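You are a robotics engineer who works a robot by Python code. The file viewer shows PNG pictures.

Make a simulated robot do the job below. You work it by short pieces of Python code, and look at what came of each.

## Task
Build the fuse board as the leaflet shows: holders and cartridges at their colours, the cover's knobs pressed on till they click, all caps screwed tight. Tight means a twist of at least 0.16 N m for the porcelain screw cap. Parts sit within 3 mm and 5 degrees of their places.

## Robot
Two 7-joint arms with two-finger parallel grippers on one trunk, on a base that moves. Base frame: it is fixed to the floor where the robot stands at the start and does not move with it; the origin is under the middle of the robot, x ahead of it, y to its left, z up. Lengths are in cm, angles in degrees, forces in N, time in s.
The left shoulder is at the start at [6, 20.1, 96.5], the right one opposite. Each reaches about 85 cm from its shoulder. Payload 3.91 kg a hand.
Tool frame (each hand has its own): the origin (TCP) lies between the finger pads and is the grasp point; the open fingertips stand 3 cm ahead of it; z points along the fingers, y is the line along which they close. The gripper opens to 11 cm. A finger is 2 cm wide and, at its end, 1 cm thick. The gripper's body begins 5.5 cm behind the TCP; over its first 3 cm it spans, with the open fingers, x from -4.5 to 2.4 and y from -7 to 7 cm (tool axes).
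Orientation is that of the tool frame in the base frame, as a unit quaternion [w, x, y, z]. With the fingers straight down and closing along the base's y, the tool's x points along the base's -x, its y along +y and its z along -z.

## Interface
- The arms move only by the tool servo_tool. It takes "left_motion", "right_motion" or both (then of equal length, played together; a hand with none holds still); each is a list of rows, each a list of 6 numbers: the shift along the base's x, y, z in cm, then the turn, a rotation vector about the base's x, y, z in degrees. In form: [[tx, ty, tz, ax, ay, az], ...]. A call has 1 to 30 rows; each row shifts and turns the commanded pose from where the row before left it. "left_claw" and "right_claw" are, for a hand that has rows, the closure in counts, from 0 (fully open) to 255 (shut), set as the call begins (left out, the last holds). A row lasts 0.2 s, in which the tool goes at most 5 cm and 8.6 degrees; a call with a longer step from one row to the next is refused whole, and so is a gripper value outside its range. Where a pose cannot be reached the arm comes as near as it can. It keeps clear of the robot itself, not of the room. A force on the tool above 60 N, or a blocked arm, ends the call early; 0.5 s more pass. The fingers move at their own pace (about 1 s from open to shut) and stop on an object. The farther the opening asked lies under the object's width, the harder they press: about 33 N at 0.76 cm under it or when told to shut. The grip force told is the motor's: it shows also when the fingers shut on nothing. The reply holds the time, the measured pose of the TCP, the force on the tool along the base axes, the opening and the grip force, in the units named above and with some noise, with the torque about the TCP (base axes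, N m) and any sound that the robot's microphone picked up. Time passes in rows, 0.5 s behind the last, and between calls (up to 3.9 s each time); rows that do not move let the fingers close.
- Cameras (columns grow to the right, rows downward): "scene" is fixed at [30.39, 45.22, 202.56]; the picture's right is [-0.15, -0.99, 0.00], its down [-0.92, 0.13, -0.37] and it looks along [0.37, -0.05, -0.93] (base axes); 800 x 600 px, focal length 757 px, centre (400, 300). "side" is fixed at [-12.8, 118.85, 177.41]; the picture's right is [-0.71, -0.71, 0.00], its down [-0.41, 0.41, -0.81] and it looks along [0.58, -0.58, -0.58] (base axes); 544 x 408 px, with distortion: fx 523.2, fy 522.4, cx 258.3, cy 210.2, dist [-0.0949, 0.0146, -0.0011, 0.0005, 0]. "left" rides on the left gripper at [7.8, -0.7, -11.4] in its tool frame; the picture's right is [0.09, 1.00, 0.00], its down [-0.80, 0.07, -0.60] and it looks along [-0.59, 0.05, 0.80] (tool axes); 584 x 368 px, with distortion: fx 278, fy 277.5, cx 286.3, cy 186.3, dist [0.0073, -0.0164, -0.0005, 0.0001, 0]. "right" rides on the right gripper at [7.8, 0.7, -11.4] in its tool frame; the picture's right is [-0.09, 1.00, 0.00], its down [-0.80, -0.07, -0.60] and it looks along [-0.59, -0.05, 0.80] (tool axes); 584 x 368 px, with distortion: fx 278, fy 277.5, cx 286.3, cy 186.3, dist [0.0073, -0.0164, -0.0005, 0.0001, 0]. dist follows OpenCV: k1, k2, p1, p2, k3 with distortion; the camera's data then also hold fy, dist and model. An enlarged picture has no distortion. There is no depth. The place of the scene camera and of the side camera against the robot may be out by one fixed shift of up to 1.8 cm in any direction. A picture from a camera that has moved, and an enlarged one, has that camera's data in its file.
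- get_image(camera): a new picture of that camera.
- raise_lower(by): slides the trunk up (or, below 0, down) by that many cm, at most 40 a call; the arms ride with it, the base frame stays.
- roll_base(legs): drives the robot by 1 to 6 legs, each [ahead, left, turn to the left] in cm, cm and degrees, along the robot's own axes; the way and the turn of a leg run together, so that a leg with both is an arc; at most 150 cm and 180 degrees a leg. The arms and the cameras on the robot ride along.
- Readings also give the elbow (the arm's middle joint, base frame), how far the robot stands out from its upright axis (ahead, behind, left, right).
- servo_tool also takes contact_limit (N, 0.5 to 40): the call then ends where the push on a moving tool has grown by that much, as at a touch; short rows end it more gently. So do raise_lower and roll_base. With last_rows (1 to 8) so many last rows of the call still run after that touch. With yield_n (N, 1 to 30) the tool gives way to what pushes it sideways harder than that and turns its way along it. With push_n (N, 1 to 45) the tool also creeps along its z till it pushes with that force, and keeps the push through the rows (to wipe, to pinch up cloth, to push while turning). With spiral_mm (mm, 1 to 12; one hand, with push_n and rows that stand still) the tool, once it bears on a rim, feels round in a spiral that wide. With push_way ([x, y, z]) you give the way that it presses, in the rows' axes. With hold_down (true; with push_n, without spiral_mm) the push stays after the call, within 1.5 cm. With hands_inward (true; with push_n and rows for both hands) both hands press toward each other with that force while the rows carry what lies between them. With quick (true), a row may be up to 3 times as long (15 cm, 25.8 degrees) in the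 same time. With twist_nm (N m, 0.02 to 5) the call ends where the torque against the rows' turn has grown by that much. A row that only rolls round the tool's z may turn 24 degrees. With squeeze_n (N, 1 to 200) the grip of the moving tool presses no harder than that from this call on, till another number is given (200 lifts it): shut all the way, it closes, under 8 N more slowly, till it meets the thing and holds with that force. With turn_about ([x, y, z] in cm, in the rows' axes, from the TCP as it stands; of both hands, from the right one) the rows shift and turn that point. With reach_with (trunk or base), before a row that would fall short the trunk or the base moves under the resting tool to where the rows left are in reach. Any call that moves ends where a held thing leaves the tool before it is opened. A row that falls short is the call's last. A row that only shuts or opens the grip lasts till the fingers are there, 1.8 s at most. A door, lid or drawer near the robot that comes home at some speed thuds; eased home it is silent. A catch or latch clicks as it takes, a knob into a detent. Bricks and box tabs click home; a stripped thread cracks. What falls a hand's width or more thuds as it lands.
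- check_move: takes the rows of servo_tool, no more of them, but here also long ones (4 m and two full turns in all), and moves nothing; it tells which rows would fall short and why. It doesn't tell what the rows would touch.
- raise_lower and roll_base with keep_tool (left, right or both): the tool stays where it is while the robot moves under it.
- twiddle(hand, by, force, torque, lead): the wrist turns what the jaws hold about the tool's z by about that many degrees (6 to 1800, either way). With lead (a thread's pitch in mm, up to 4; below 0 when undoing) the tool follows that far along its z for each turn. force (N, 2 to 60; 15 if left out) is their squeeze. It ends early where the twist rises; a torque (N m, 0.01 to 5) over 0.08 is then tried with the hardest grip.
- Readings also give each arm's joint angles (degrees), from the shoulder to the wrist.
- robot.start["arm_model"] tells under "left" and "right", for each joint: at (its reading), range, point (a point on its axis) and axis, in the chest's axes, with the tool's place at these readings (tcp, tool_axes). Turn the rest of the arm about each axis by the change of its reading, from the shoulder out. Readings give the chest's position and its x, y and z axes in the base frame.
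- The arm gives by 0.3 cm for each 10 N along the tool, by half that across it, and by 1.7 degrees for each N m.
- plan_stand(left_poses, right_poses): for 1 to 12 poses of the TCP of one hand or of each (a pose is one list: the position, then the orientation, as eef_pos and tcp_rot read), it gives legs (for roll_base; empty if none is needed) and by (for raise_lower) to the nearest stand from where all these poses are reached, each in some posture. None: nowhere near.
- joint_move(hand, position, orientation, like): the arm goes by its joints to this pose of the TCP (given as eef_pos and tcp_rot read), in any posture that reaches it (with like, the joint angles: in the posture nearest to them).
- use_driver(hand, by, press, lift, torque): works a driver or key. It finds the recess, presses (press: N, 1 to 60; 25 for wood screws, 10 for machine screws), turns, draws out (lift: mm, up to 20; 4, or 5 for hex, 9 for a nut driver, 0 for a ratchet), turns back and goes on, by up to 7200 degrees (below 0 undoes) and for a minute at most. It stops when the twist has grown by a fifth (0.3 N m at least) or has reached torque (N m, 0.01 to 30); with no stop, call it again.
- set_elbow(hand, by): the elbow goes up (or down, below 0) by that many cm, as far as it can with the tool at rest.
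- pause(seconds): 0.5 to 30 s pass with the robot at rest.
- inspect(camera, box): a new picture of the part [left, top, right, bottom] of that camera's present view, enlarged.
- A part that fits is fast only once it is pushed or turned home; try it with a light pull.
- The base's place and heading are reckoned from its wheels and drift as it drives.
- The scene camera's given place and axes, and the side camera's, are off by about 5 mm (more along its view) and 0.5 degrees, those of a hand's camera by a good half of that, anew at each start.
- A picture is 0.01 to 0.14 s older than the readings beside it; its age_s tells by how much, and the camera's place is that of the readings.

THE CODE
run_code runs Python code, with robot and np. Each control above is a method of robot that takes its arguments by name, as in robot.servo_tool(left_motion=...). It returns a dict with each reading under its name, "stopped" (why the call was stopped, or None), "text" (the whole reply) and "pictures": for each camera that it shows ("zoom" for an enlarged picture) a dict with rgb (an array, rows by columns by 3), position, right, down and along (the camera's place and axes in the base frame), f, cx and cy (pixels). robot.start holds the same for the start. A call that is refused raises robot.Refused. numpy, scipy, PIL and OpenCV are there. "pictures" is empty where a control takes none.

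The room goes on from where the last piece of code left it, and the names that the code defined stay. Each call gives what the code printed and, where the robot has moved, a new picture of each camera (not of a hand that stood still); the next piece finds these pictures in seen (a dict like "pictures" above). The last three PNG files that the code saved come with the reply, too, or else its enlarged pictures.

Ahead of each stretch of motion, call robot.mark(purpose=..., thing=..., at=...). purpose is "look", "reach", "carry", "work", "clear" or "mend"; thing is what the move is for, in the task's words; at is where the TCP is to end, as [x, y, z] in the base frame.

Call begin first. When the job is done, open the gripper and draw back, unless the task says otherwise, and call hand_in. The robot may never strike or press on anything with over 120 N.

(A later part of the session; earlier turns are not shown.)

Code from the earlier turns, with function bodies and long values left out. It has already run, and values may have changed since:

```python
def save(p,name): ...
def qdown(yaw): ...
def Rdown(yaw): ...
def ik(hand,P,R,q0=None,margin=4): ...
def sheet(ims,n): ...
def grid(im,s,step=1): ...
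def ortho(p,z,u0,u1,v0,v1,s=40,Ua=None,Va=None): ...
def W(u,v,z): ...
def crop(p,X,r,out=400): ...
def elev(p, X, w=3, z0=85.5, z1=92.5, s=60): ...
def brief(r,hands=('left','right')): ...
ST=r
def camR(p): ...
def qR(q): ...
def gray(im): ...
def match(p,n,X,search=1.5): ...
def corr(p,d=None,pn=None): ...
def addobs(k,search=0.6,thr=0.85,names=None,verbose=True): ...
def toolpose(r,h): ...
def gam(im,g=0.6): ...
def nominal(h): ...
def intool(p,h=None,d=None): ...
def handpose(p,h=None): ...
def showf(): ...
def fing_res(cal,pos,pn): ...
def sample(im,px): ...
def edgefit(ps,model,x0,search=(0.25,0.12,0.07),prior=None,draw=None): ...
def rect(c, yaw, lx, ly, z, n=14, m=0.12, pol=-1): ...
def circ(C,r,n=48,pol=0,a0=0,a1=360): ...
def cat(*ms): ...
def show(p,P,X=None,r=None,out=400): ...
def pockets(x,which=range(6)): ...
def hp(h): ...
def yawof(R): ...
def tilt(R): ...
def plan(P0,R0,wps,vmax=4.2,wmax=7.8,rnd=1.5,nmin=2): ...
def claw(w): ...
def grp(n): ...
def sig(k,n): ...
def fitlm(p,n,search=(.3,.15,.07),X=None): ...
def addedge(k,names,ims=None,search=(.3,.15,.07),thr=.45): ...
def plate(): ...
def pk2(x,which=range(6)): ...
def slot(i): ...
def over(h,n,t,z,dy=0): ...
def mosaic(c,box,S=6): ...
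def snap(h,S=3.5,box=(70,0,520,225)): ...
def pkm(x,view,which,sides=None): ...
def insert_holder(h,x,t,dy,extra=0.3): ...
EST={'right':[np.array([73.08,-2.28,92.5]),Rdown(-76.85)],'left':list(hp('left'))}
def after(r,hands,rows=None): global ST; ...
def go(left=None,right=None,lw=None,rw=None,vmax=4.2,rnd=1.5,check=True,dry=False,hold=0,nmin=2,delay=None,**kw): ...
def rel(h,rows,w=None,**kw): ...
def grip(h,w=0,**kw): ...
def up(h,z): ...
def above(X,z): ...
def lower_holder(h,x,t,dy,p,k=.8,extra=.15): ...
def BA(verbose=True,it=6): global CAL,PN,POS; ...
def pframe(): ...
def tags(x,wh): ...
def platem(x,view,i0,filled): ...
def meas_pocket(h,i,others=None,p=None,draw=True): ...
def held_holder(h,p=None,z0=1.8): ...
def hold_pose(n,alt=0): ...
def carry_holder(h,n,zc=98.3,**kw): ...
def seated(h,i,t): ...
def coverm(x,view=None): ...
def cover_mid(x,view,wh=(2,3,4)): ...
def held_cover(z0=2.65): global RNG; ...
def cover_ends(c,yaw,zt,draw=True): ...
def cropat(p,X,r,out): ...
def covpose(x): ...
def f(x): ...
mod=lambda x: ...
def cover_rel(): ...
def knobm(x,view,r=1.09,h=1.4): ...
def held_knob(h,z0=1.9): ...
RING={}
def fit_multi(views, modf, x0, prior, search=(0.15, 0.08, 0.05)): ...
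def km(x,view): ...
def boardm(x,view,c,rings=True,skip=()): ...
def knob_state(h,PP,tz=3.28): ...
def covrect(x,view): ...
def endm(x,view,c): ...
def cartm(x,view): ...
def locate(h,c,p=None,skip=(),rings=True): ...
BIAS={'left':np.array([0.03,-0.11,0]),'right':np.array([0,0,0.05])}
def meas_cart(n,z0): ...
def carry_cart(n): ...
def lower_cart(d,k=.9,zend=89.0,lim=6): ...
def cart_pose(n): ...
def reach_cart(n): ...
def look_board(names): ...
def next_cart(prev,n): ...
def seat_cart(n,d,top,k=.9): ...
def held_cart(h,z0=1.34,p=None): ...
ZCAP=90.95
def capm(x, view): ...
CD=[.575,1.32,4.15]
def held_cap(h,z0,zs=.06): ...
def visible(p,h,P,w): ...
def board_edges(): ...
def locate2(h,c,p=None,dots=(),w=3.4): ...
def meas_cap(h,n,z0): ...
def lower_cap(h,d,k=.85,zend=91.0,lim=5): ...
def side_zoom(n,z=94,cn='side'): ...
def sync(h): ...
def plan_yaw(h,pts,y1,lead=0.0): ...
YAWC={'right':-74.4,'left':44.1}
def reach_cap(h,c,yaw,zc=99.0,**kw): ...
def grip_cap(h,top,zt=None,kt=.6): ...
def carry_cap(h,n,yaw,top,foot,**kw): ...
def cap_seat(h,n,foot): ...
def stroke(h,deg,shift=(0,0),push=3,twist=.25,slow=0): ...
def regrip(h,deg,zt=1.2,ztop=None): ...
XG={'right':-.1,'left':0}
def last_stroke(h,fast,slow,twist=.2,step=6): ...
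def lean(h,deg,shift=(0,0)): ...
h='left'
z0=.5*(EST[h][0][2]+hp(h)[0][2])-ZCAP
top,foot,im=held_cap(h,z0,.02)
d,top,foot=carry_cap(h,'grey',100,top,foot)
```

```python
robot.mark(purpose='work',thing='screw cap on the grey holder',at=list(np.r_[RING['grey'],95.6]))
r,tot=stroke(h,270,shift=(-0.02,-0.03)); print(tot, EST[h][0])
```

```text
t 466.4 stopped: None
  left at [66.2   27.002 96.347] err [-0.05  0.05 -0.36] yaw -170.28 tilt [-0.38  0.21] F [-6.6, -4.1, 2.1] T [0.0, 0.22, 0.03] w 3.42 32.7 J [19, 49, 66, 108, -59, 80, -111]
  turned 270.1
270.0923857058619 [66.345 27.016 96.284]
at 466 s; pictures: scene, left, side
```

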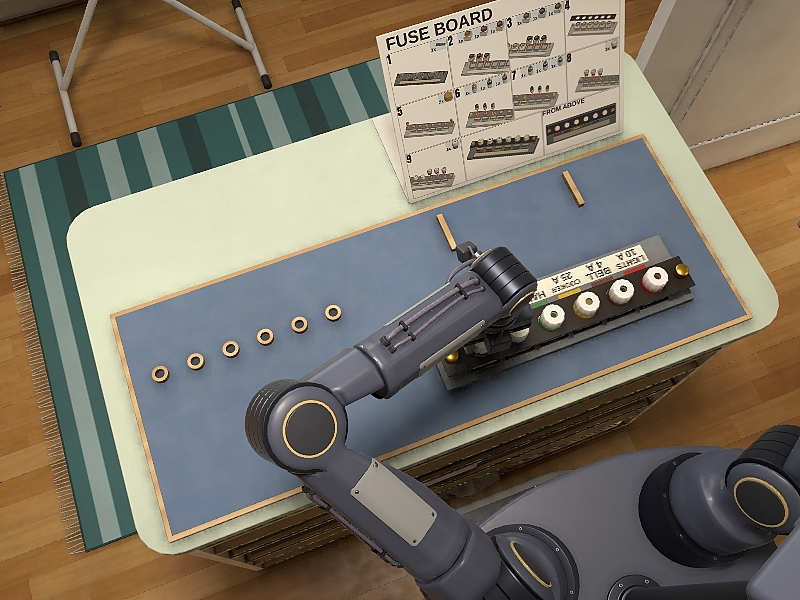

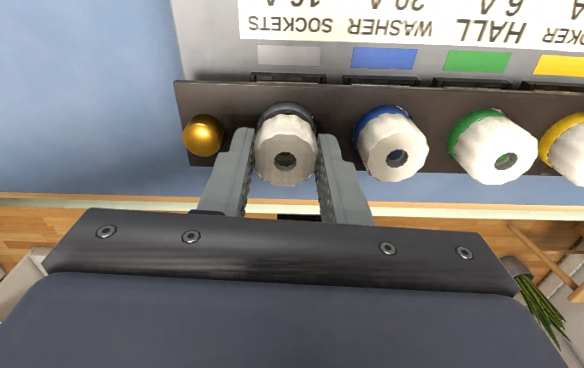

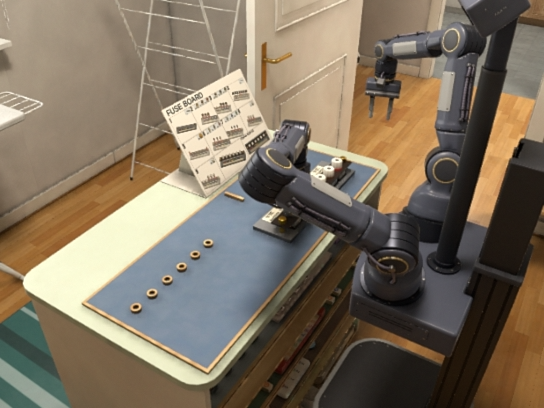

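```python
XG['left']=-0.1
for k in range(2):
    regrip(h,270,zt=1.25,ztop=95.5-tot/1000); r,dn=stroke(h,270); tot+=dn; print('total',tot)
    if r['stopped']: break
```

```text
t 467.8 stopped: None
  left at [66.245 26.965 96.419] err [-0.1  -0.04  0.12] yaw -170.57 tilt [-0.34  0.5 ] F [0.0, -0.6, 0.5] T [0.01, -0.01, 0.0] w 4.28 0.1 J [19, 49, 66, 108, -59, 80, -111]
t 471.1 stopped: None
  left at [66.52  26.994 96.296] err [ 0.2  -0.   -0.03] yaw 100.12 tilt [ 0.15 -0.25] F [0.2, -0.3, 0.3] T [-0.01, -0.02, 0.01] w 4.28 0.1 J [-16, 30, 14, 108, -29, 57, 135]
  cap in open fingers [-0.211  0.152  1.066] inl 0.97
t 472.2 stopped: None
  left at [66.262 27.025 96.483] err [-0.02 -0.05 -0.03] yaw 100.16 tilt [ 0.29 -0.33] F [0.3, 1.4, 2.3] T [-0.04, 0.1, -0.04] w 3.4 33.0 J [-16, 29, 14, 108, -29, 57, 135]
t 475.7 stopped: None
  left at [66.222 26.958 96.165] err [-0.03 -0.01 -0.32] yaw -170.21 tilt [ 0.17 -0.09] F [-1.1, -4.5, 1.9] T [-0.21, 0.0, 0.02] w 3.4 33.0 J [17, 44, 60, 108, -55, 74, -114]
  turned 270.4
total 540.4674712587773
t 477.3 stopped: None
  left at [66.247 26.989 96.183] err [-0.02 -0.04  0.08] yaw -170.29 tilt [0.09 0.07] F [-0.2, -0.6, -0.2] T [-0.05, -0.02, 0.01] w 4.3 0.1 J [16, 44, 60, 108, -55, 74, -114]
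t 480.7 stopped: None
  left at [66.307 27.094 96.096] err [ 0.04  0.05 -0.04] yaw 100.15 tilt [ 0.34 -0.2 ] F [-0.1, 1.1, 0.1] T [-0.01, 0.0, 0.0] w 4.3 0.0 J [-22, 29, 6, 108, -25, 55, 131]
  cap in open fingers [-0.027  0.004  1.137] inl 1.00
t 481.9 stopped: None
  left at [66.237 27.153 96.172] err [-0.03  0.14 -0.09] yaw 100.17 tilt [ 0.16 -0.16] F [-0.9, 1.2, 2.1] T [-0.01, -0.02, -0.01] w 3.39 32.6 J [-22, 29, 6, 108, -25, 55, 131]
t 485.3 stopped: None
  left at [66.246 27.054 95.878] err [-0.02  0.06 -0.33] yaw -170.22 tilt [0.16 0.06] F [-0.7, -2.9, 1.2] T [-0.09, -0.01, 0.06] w 3.39 32.7 J [14, 41, 54, 108, -52, 71, -116]
  turned 270.4
total 810.862353849129
at 485 s; pictures: scene, left, side, a.png
```

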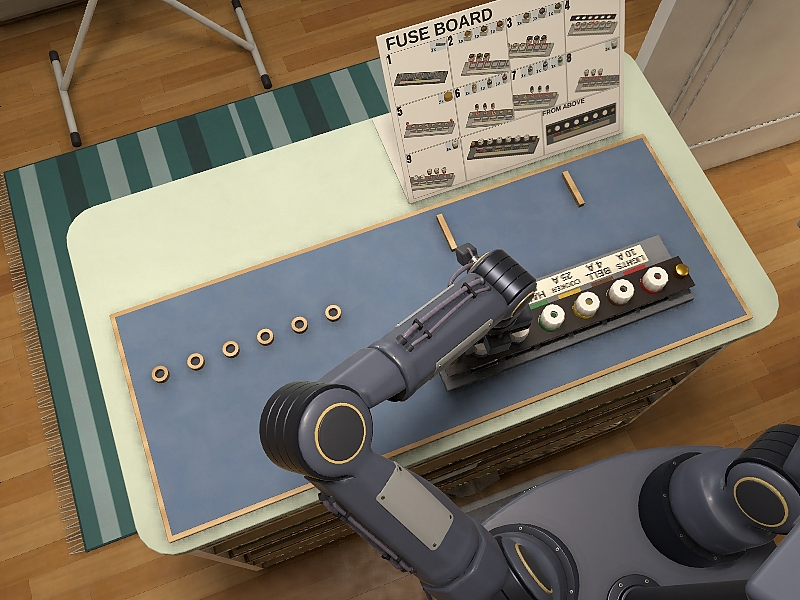

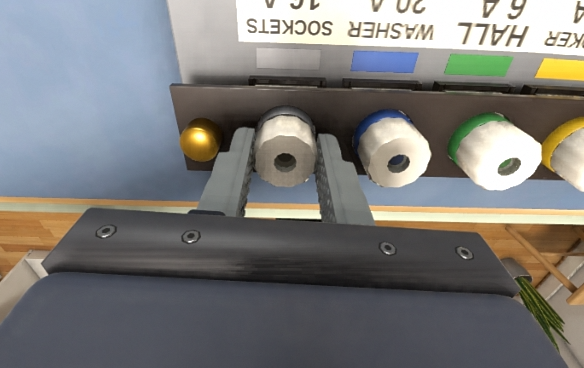

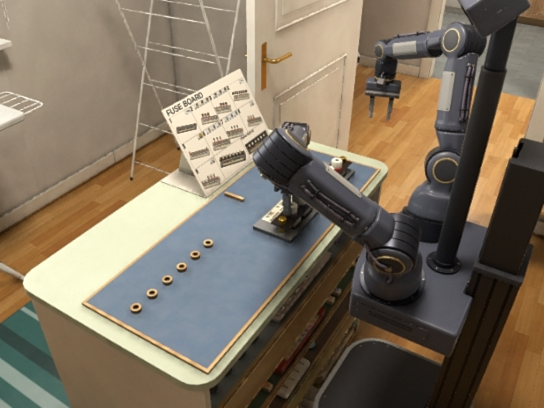

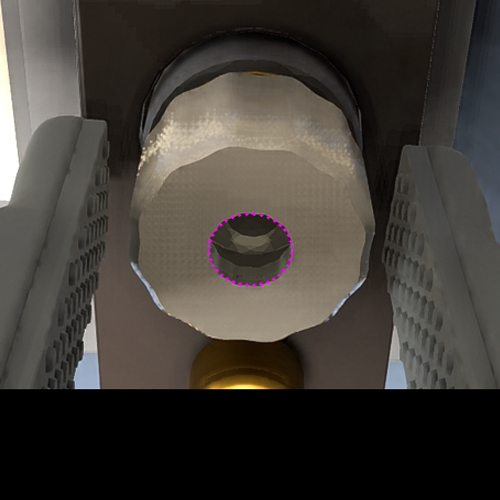

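```python
regrip(h,270,zt=1.25,ztop=95.5-tot/1000); r,dn=stroke(h,266.5,slow=52,twist=.4); tot+=dn; print('total',tot,'torque',r[h+'_torque'])
```

```text
t 486.2 stopped: None
  left at [66.304 27.139 95.851] err [0.03 0.1  0.03] yaw -169.71 tilt [0.05 0.05] F [-0.2, 0.3, -0.7] T [0.02, 0.02, 0.05] w 4.3 0.1 J [13, 42, 54, 108, -52, 71, -116]
t 489.4 stopped: None
  left at [66.301 27.026 95.775] err [ 0.02 -0.04 -0.06] yaw 100.17 tilt [ 0.29 -0.08] F [0.1, 0.0, -0.7] T [0.01, 0.0, -0.06] w 4.3 0.0 J [-26, 29, 0, 109, -22, 53, 129]
  cap in open fingers [-0.068  0.006  1.086] inl 1.00
t 490.3 stopped: None
  left at [66.221 26.94  95.95 ] err [-0.08 -0.11  0.02] yaw 100.00 tilt [0.09 0.03] F [0.6, 0.6, -0.5] T [0.06, -0.02, 0.02] w 3.4 33.5 J [-27, 29, 0, 108, -22, 54, 129]
t 495.1 stopped: None
  left at [66.208 26.925 95.637] err [-0.02 -0.02 -0.44] yaw -166.20 tilt [0.1  0.05] F [-2.3, -3.9, 4.2] T [-0.18, 0.08, 0.29] w 3.4 33.3 J [11, 40, 50, 109, -50, 68, -114]
  turned 266.2
total 1077.0671537925296 torque [-0.18, 0.08, 0.29]
at 495 s; pictures: scene, left, side, a.png
```

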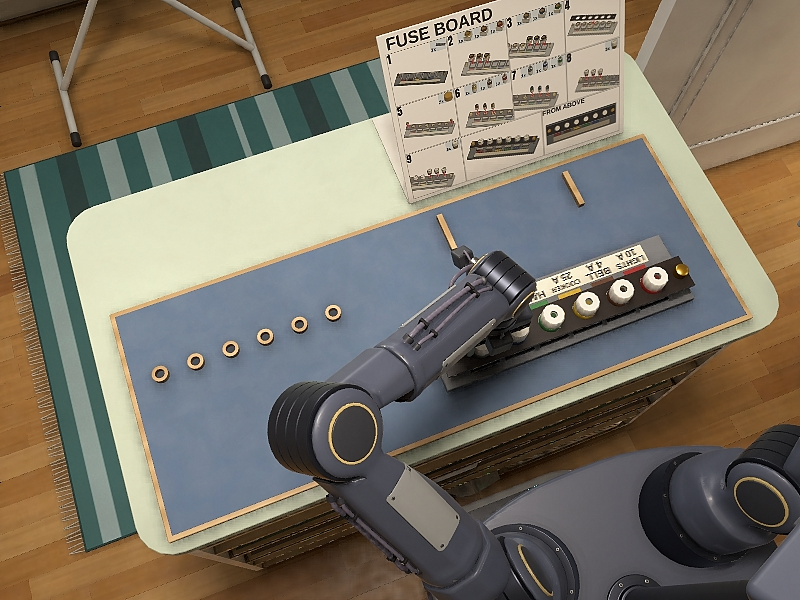

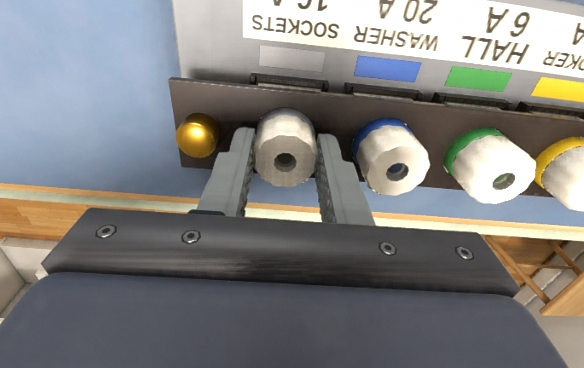

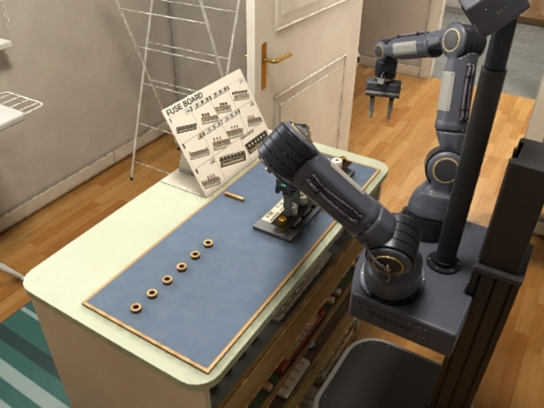

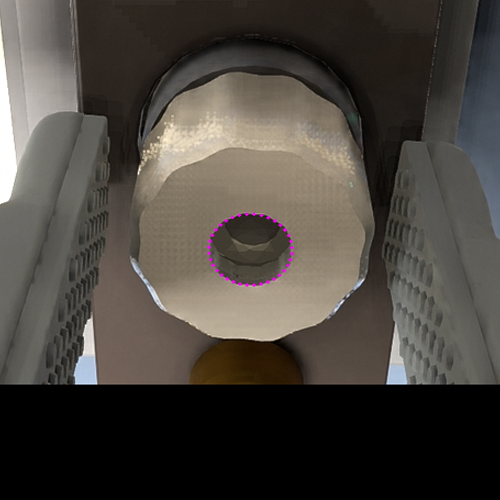

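```python
PL=np.array([57.,70.,107.]); robot.mark(purpose='clear',thing='fuse board',at=list(PL))
r=grip(h,4.3); sync(h); P=EST[h][0]; y=yawof(EST[h][1])
go(left=[(np.array([P[0]-.2,P[1]+.3,101.5]),y)],nmin=3)
pl=snap(h,3.0,(40,0,550,225))
a=go(left=[(np.array([P[0]-2,P[1]+9,105.]),y+20),(PL,-60)],rnd=3,dry=True)
n=len(a['left_motion']); r=robot.servo_tool(left_motion=a['left_motion'],right_motion=[[0]*6]*n,left_claw=0,right_claw=0); print(r['text'][:900])
save(pl['rgb'],'a.png')
```

```text
t 496.7 stopped: None
  left at [66.257 26.903 95.695] err [-0.01 -0.1   0.18] yaw -166.12 tilt [ 0.02 -0.06] F [0.4, -0.3, 0.2] T [0.01, -0.02, 0.02] w 4.31 0.1 J [10, 39, 50, 109, -50, 68, -114]
t 497.7 stopped: None
  left at [ 66.193  27.463 101.413] err [ 0.14  0.24 -0.1 ] yaw -166.39 tilt [-0.02  0.37] F [0.2, 1.0, 0.3] T [0.01, -0.01, -0.01] w 4.31 0.1 J [11, 34, 54, 104, -44, 76, -119]
check: every row is in reach 15
t: 501.8
left_eef_pos: [56.99, 70.05, 106.88]
left_tcp_rot: [-0.003, 0.503, 0.864, -0.001]
left_wrist_force: [0.0, -0.4, -0.2]
left_torque: [-0.01, 0.0, -0.01]
left_grip_width: 10.98
left_grasp_force: 0.0
left_joint angles: [53.3, 16.6, 29.5, 76.7, -26.7, 80.9, -95.8]
left_elbow: [31.89, 52.17, 132.45]
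right_eef_pos: [73.2, -24.32, 105.01]
right_tcp_rot: [-0.007, 0.505, 0.863, 0.001]
right_wrist_force: [0.1, 0.1, -0.1]
right_torque: [0.0, 0.03, 0.0]
right_grip_width: 11.0
right_grasp_force: 0.0
right_joint angles: [-14.3, 7.3, -48.7, 95.0, -11.5, 69.8, 42.7]
right_elbow: [45.45, -15.74, 136.82]
left joints allow a turn about the tool's z of: [80.0, -280.0]
right joints allow a turn about the tool's z of: [190.0, -220.0]
trunk travel left (down, up): [-49.1, 9.9]
robot x, y, heading: [28.98, 11.94, 12.8]
stands out: [47.2, 28.7, 60.4, 50.5]
chest position: [29.01, 11.92, 104.75]
chest axe
at 502 s; pictures: scene, right, left, side, a.png
```

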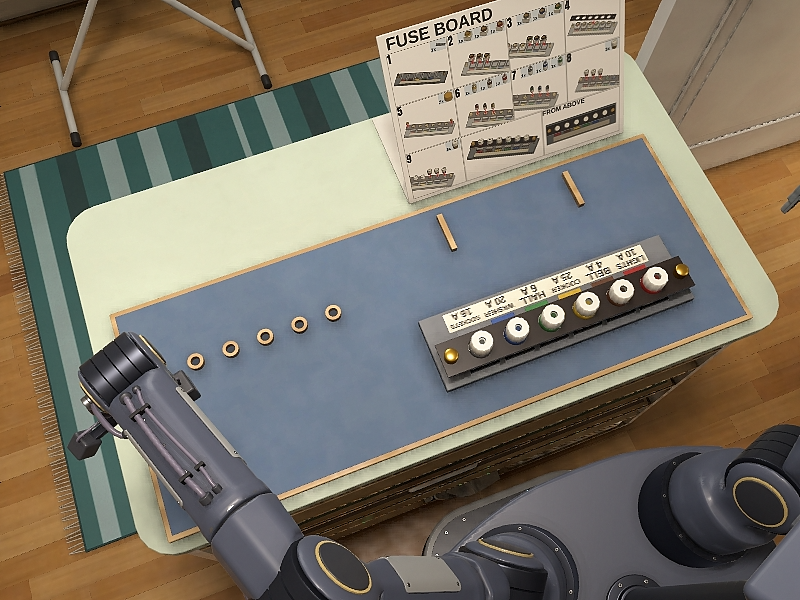

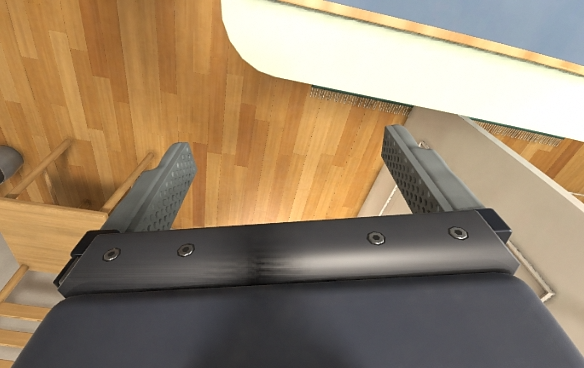

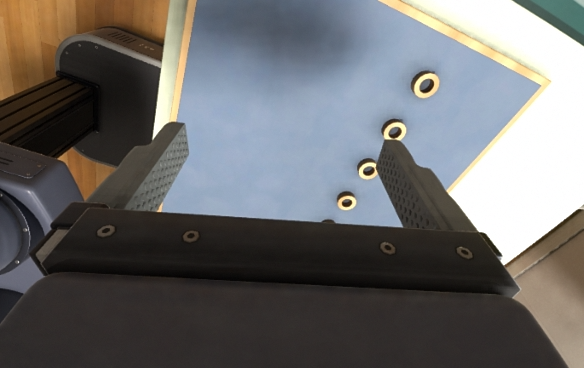

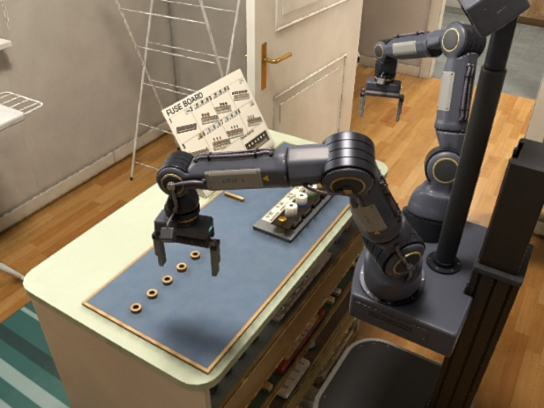

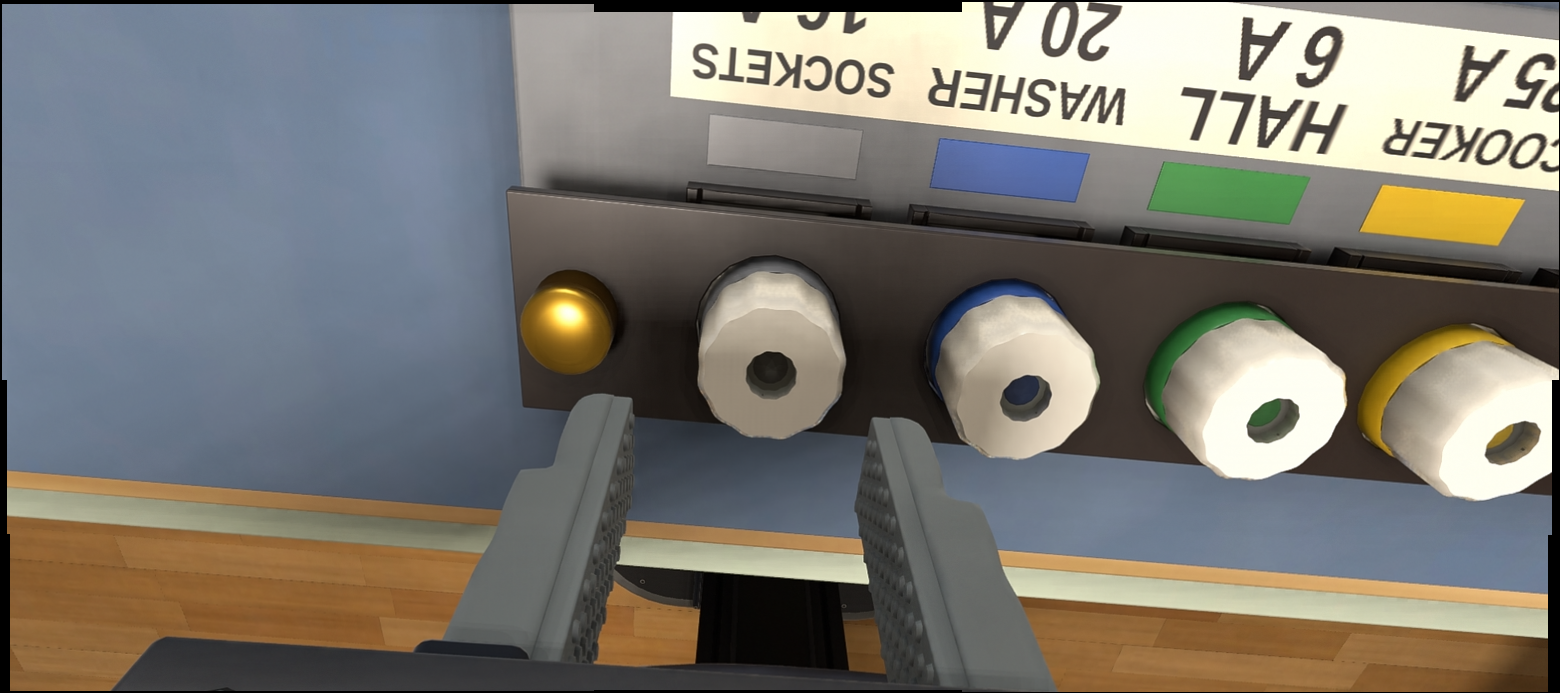

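```python
M=mosaic('scene',[410,225,705,400]); qS=corr(M); save(M['rgb'],'a.png')
L=mosaic('scene',[375,0,635,205]); save(L['rgb'],'c.png')
D=mosaic('side',[245,150,365,245]); qD=corr(D); save(D['rgb'],'b.png')
for n in RING:
    x,i=fit_multi([qS],lambda x,v: circ(x[:3],CD[0],n=32,pol=1),[*RING[n],94.47],[1,1,.001],(.2,.1,.06)); print(n,'top centre off holder axis',(x[:2]-RING[n]).round(2),'inl %.2f'%i)
for n in ('grey','blue'):
    x,i=fit_multi([qS,qD],lambda x,v: circ(x[:3],CD[0],n=32,pol=1),[*RING[n],94.47],[1,1,1],(.2,.1,.06)); print(n,'two views',x[2].round(2),(x[:2]-RING[n]).round(2),'inl %.2f'%i)
```

```text
red top centre off holder axis [-0.03  0.07] inl 1.00
brown top centre off holder axis [-0.1   0.11] inl 0.94
yellow top centre off holder axis [-0.08  0.06] inl 1.00
green top centre off holder axis [-0.    0.11] inl 1.00
blue top centre off holder axis [-0.05  0.1 ] inl 0.89
grey top centre off holder axis [-0.05  0.06] inl 0.91
grey two views 94.46 [-0.04  0.06] inl 0.85
blue two views 94.48 [-0.05  0.1 ] inl 0.87
at 502 s; pictures: a.png, c.png, b.png
```

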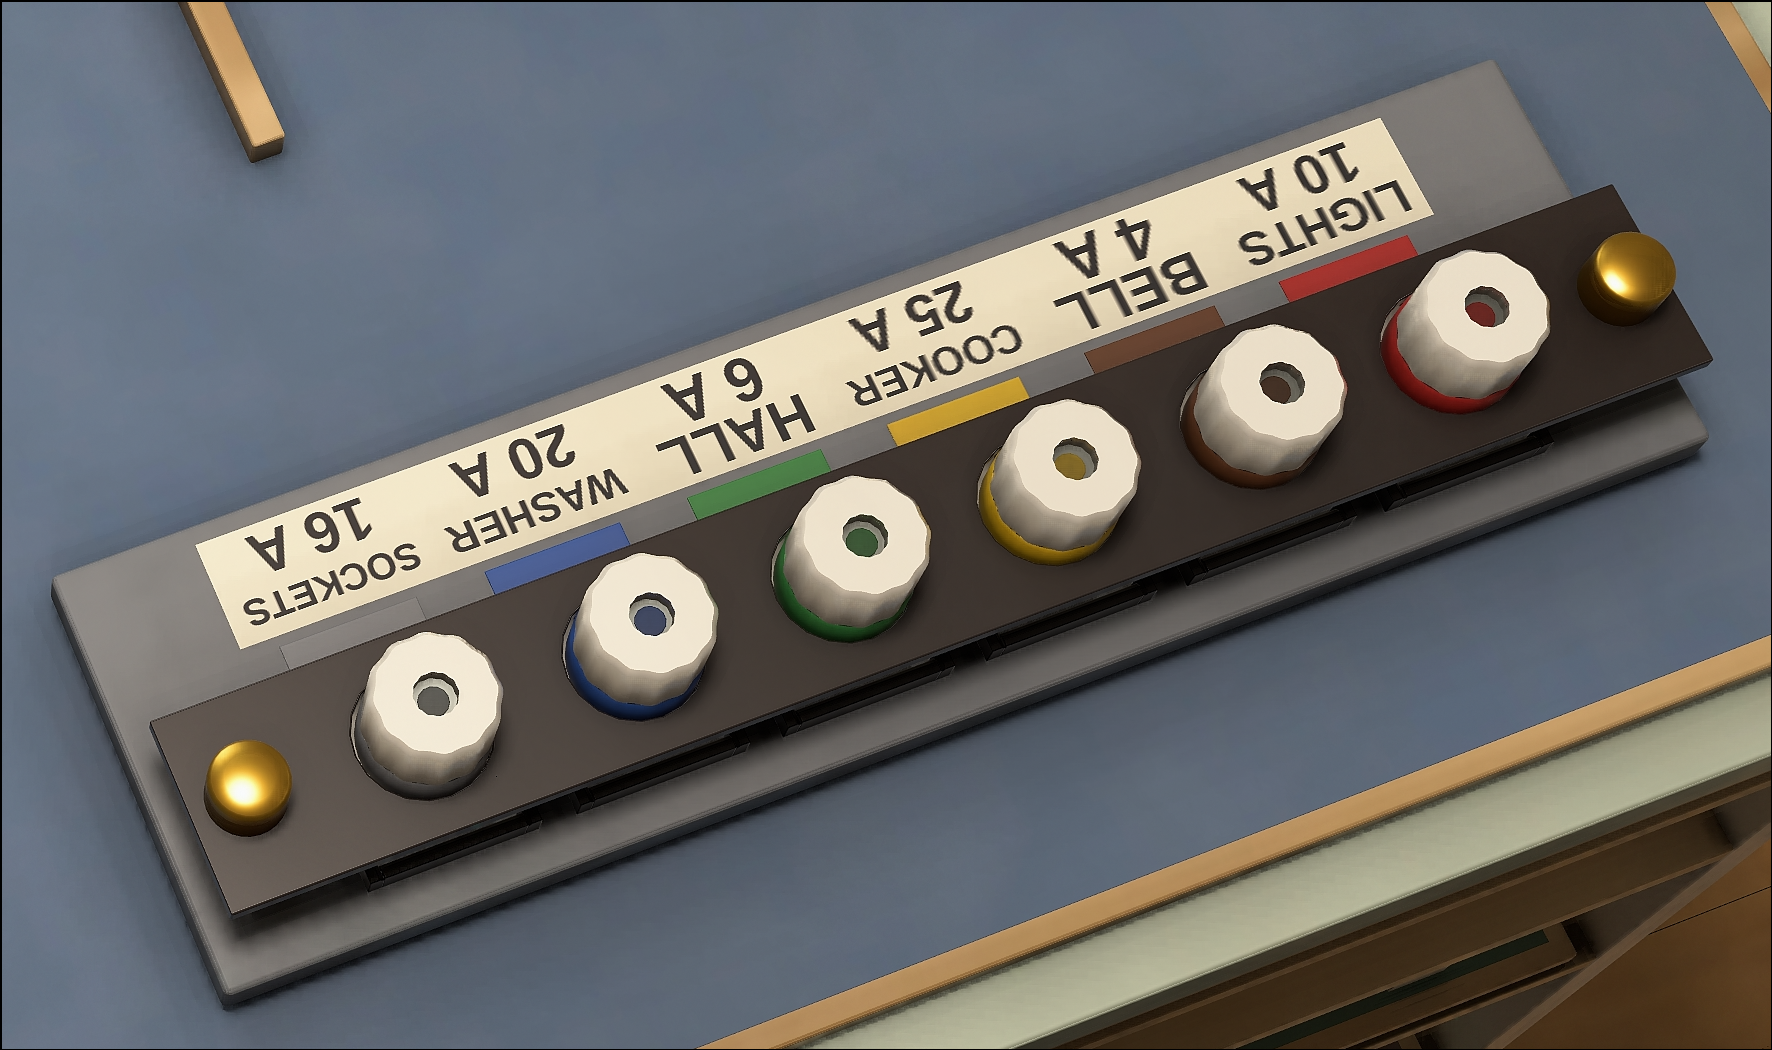

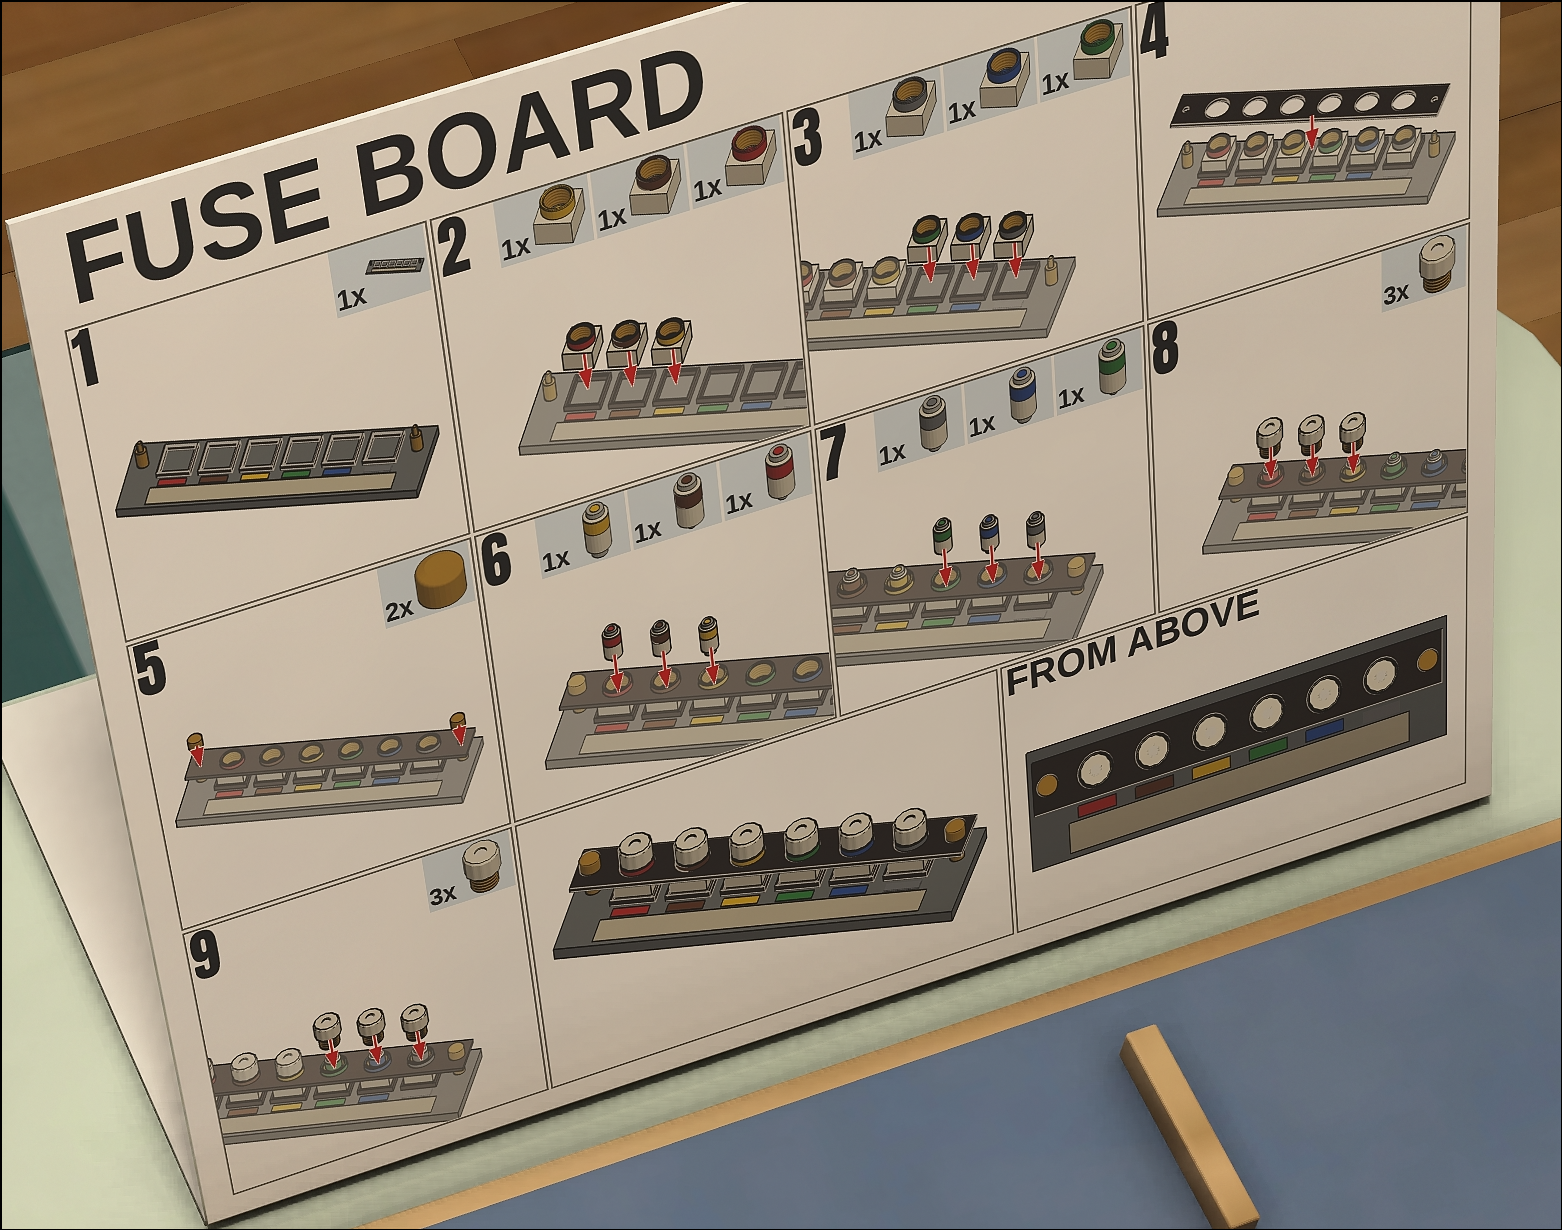

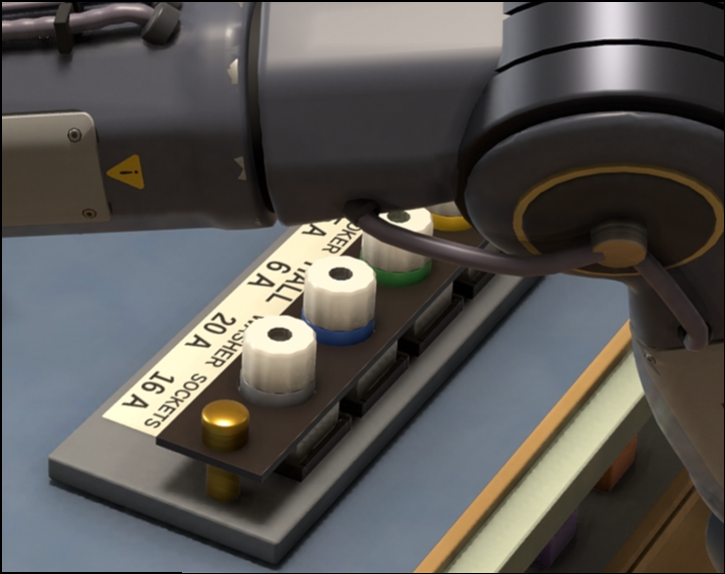

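Request:
hand_in()

```text
Handed in.
```

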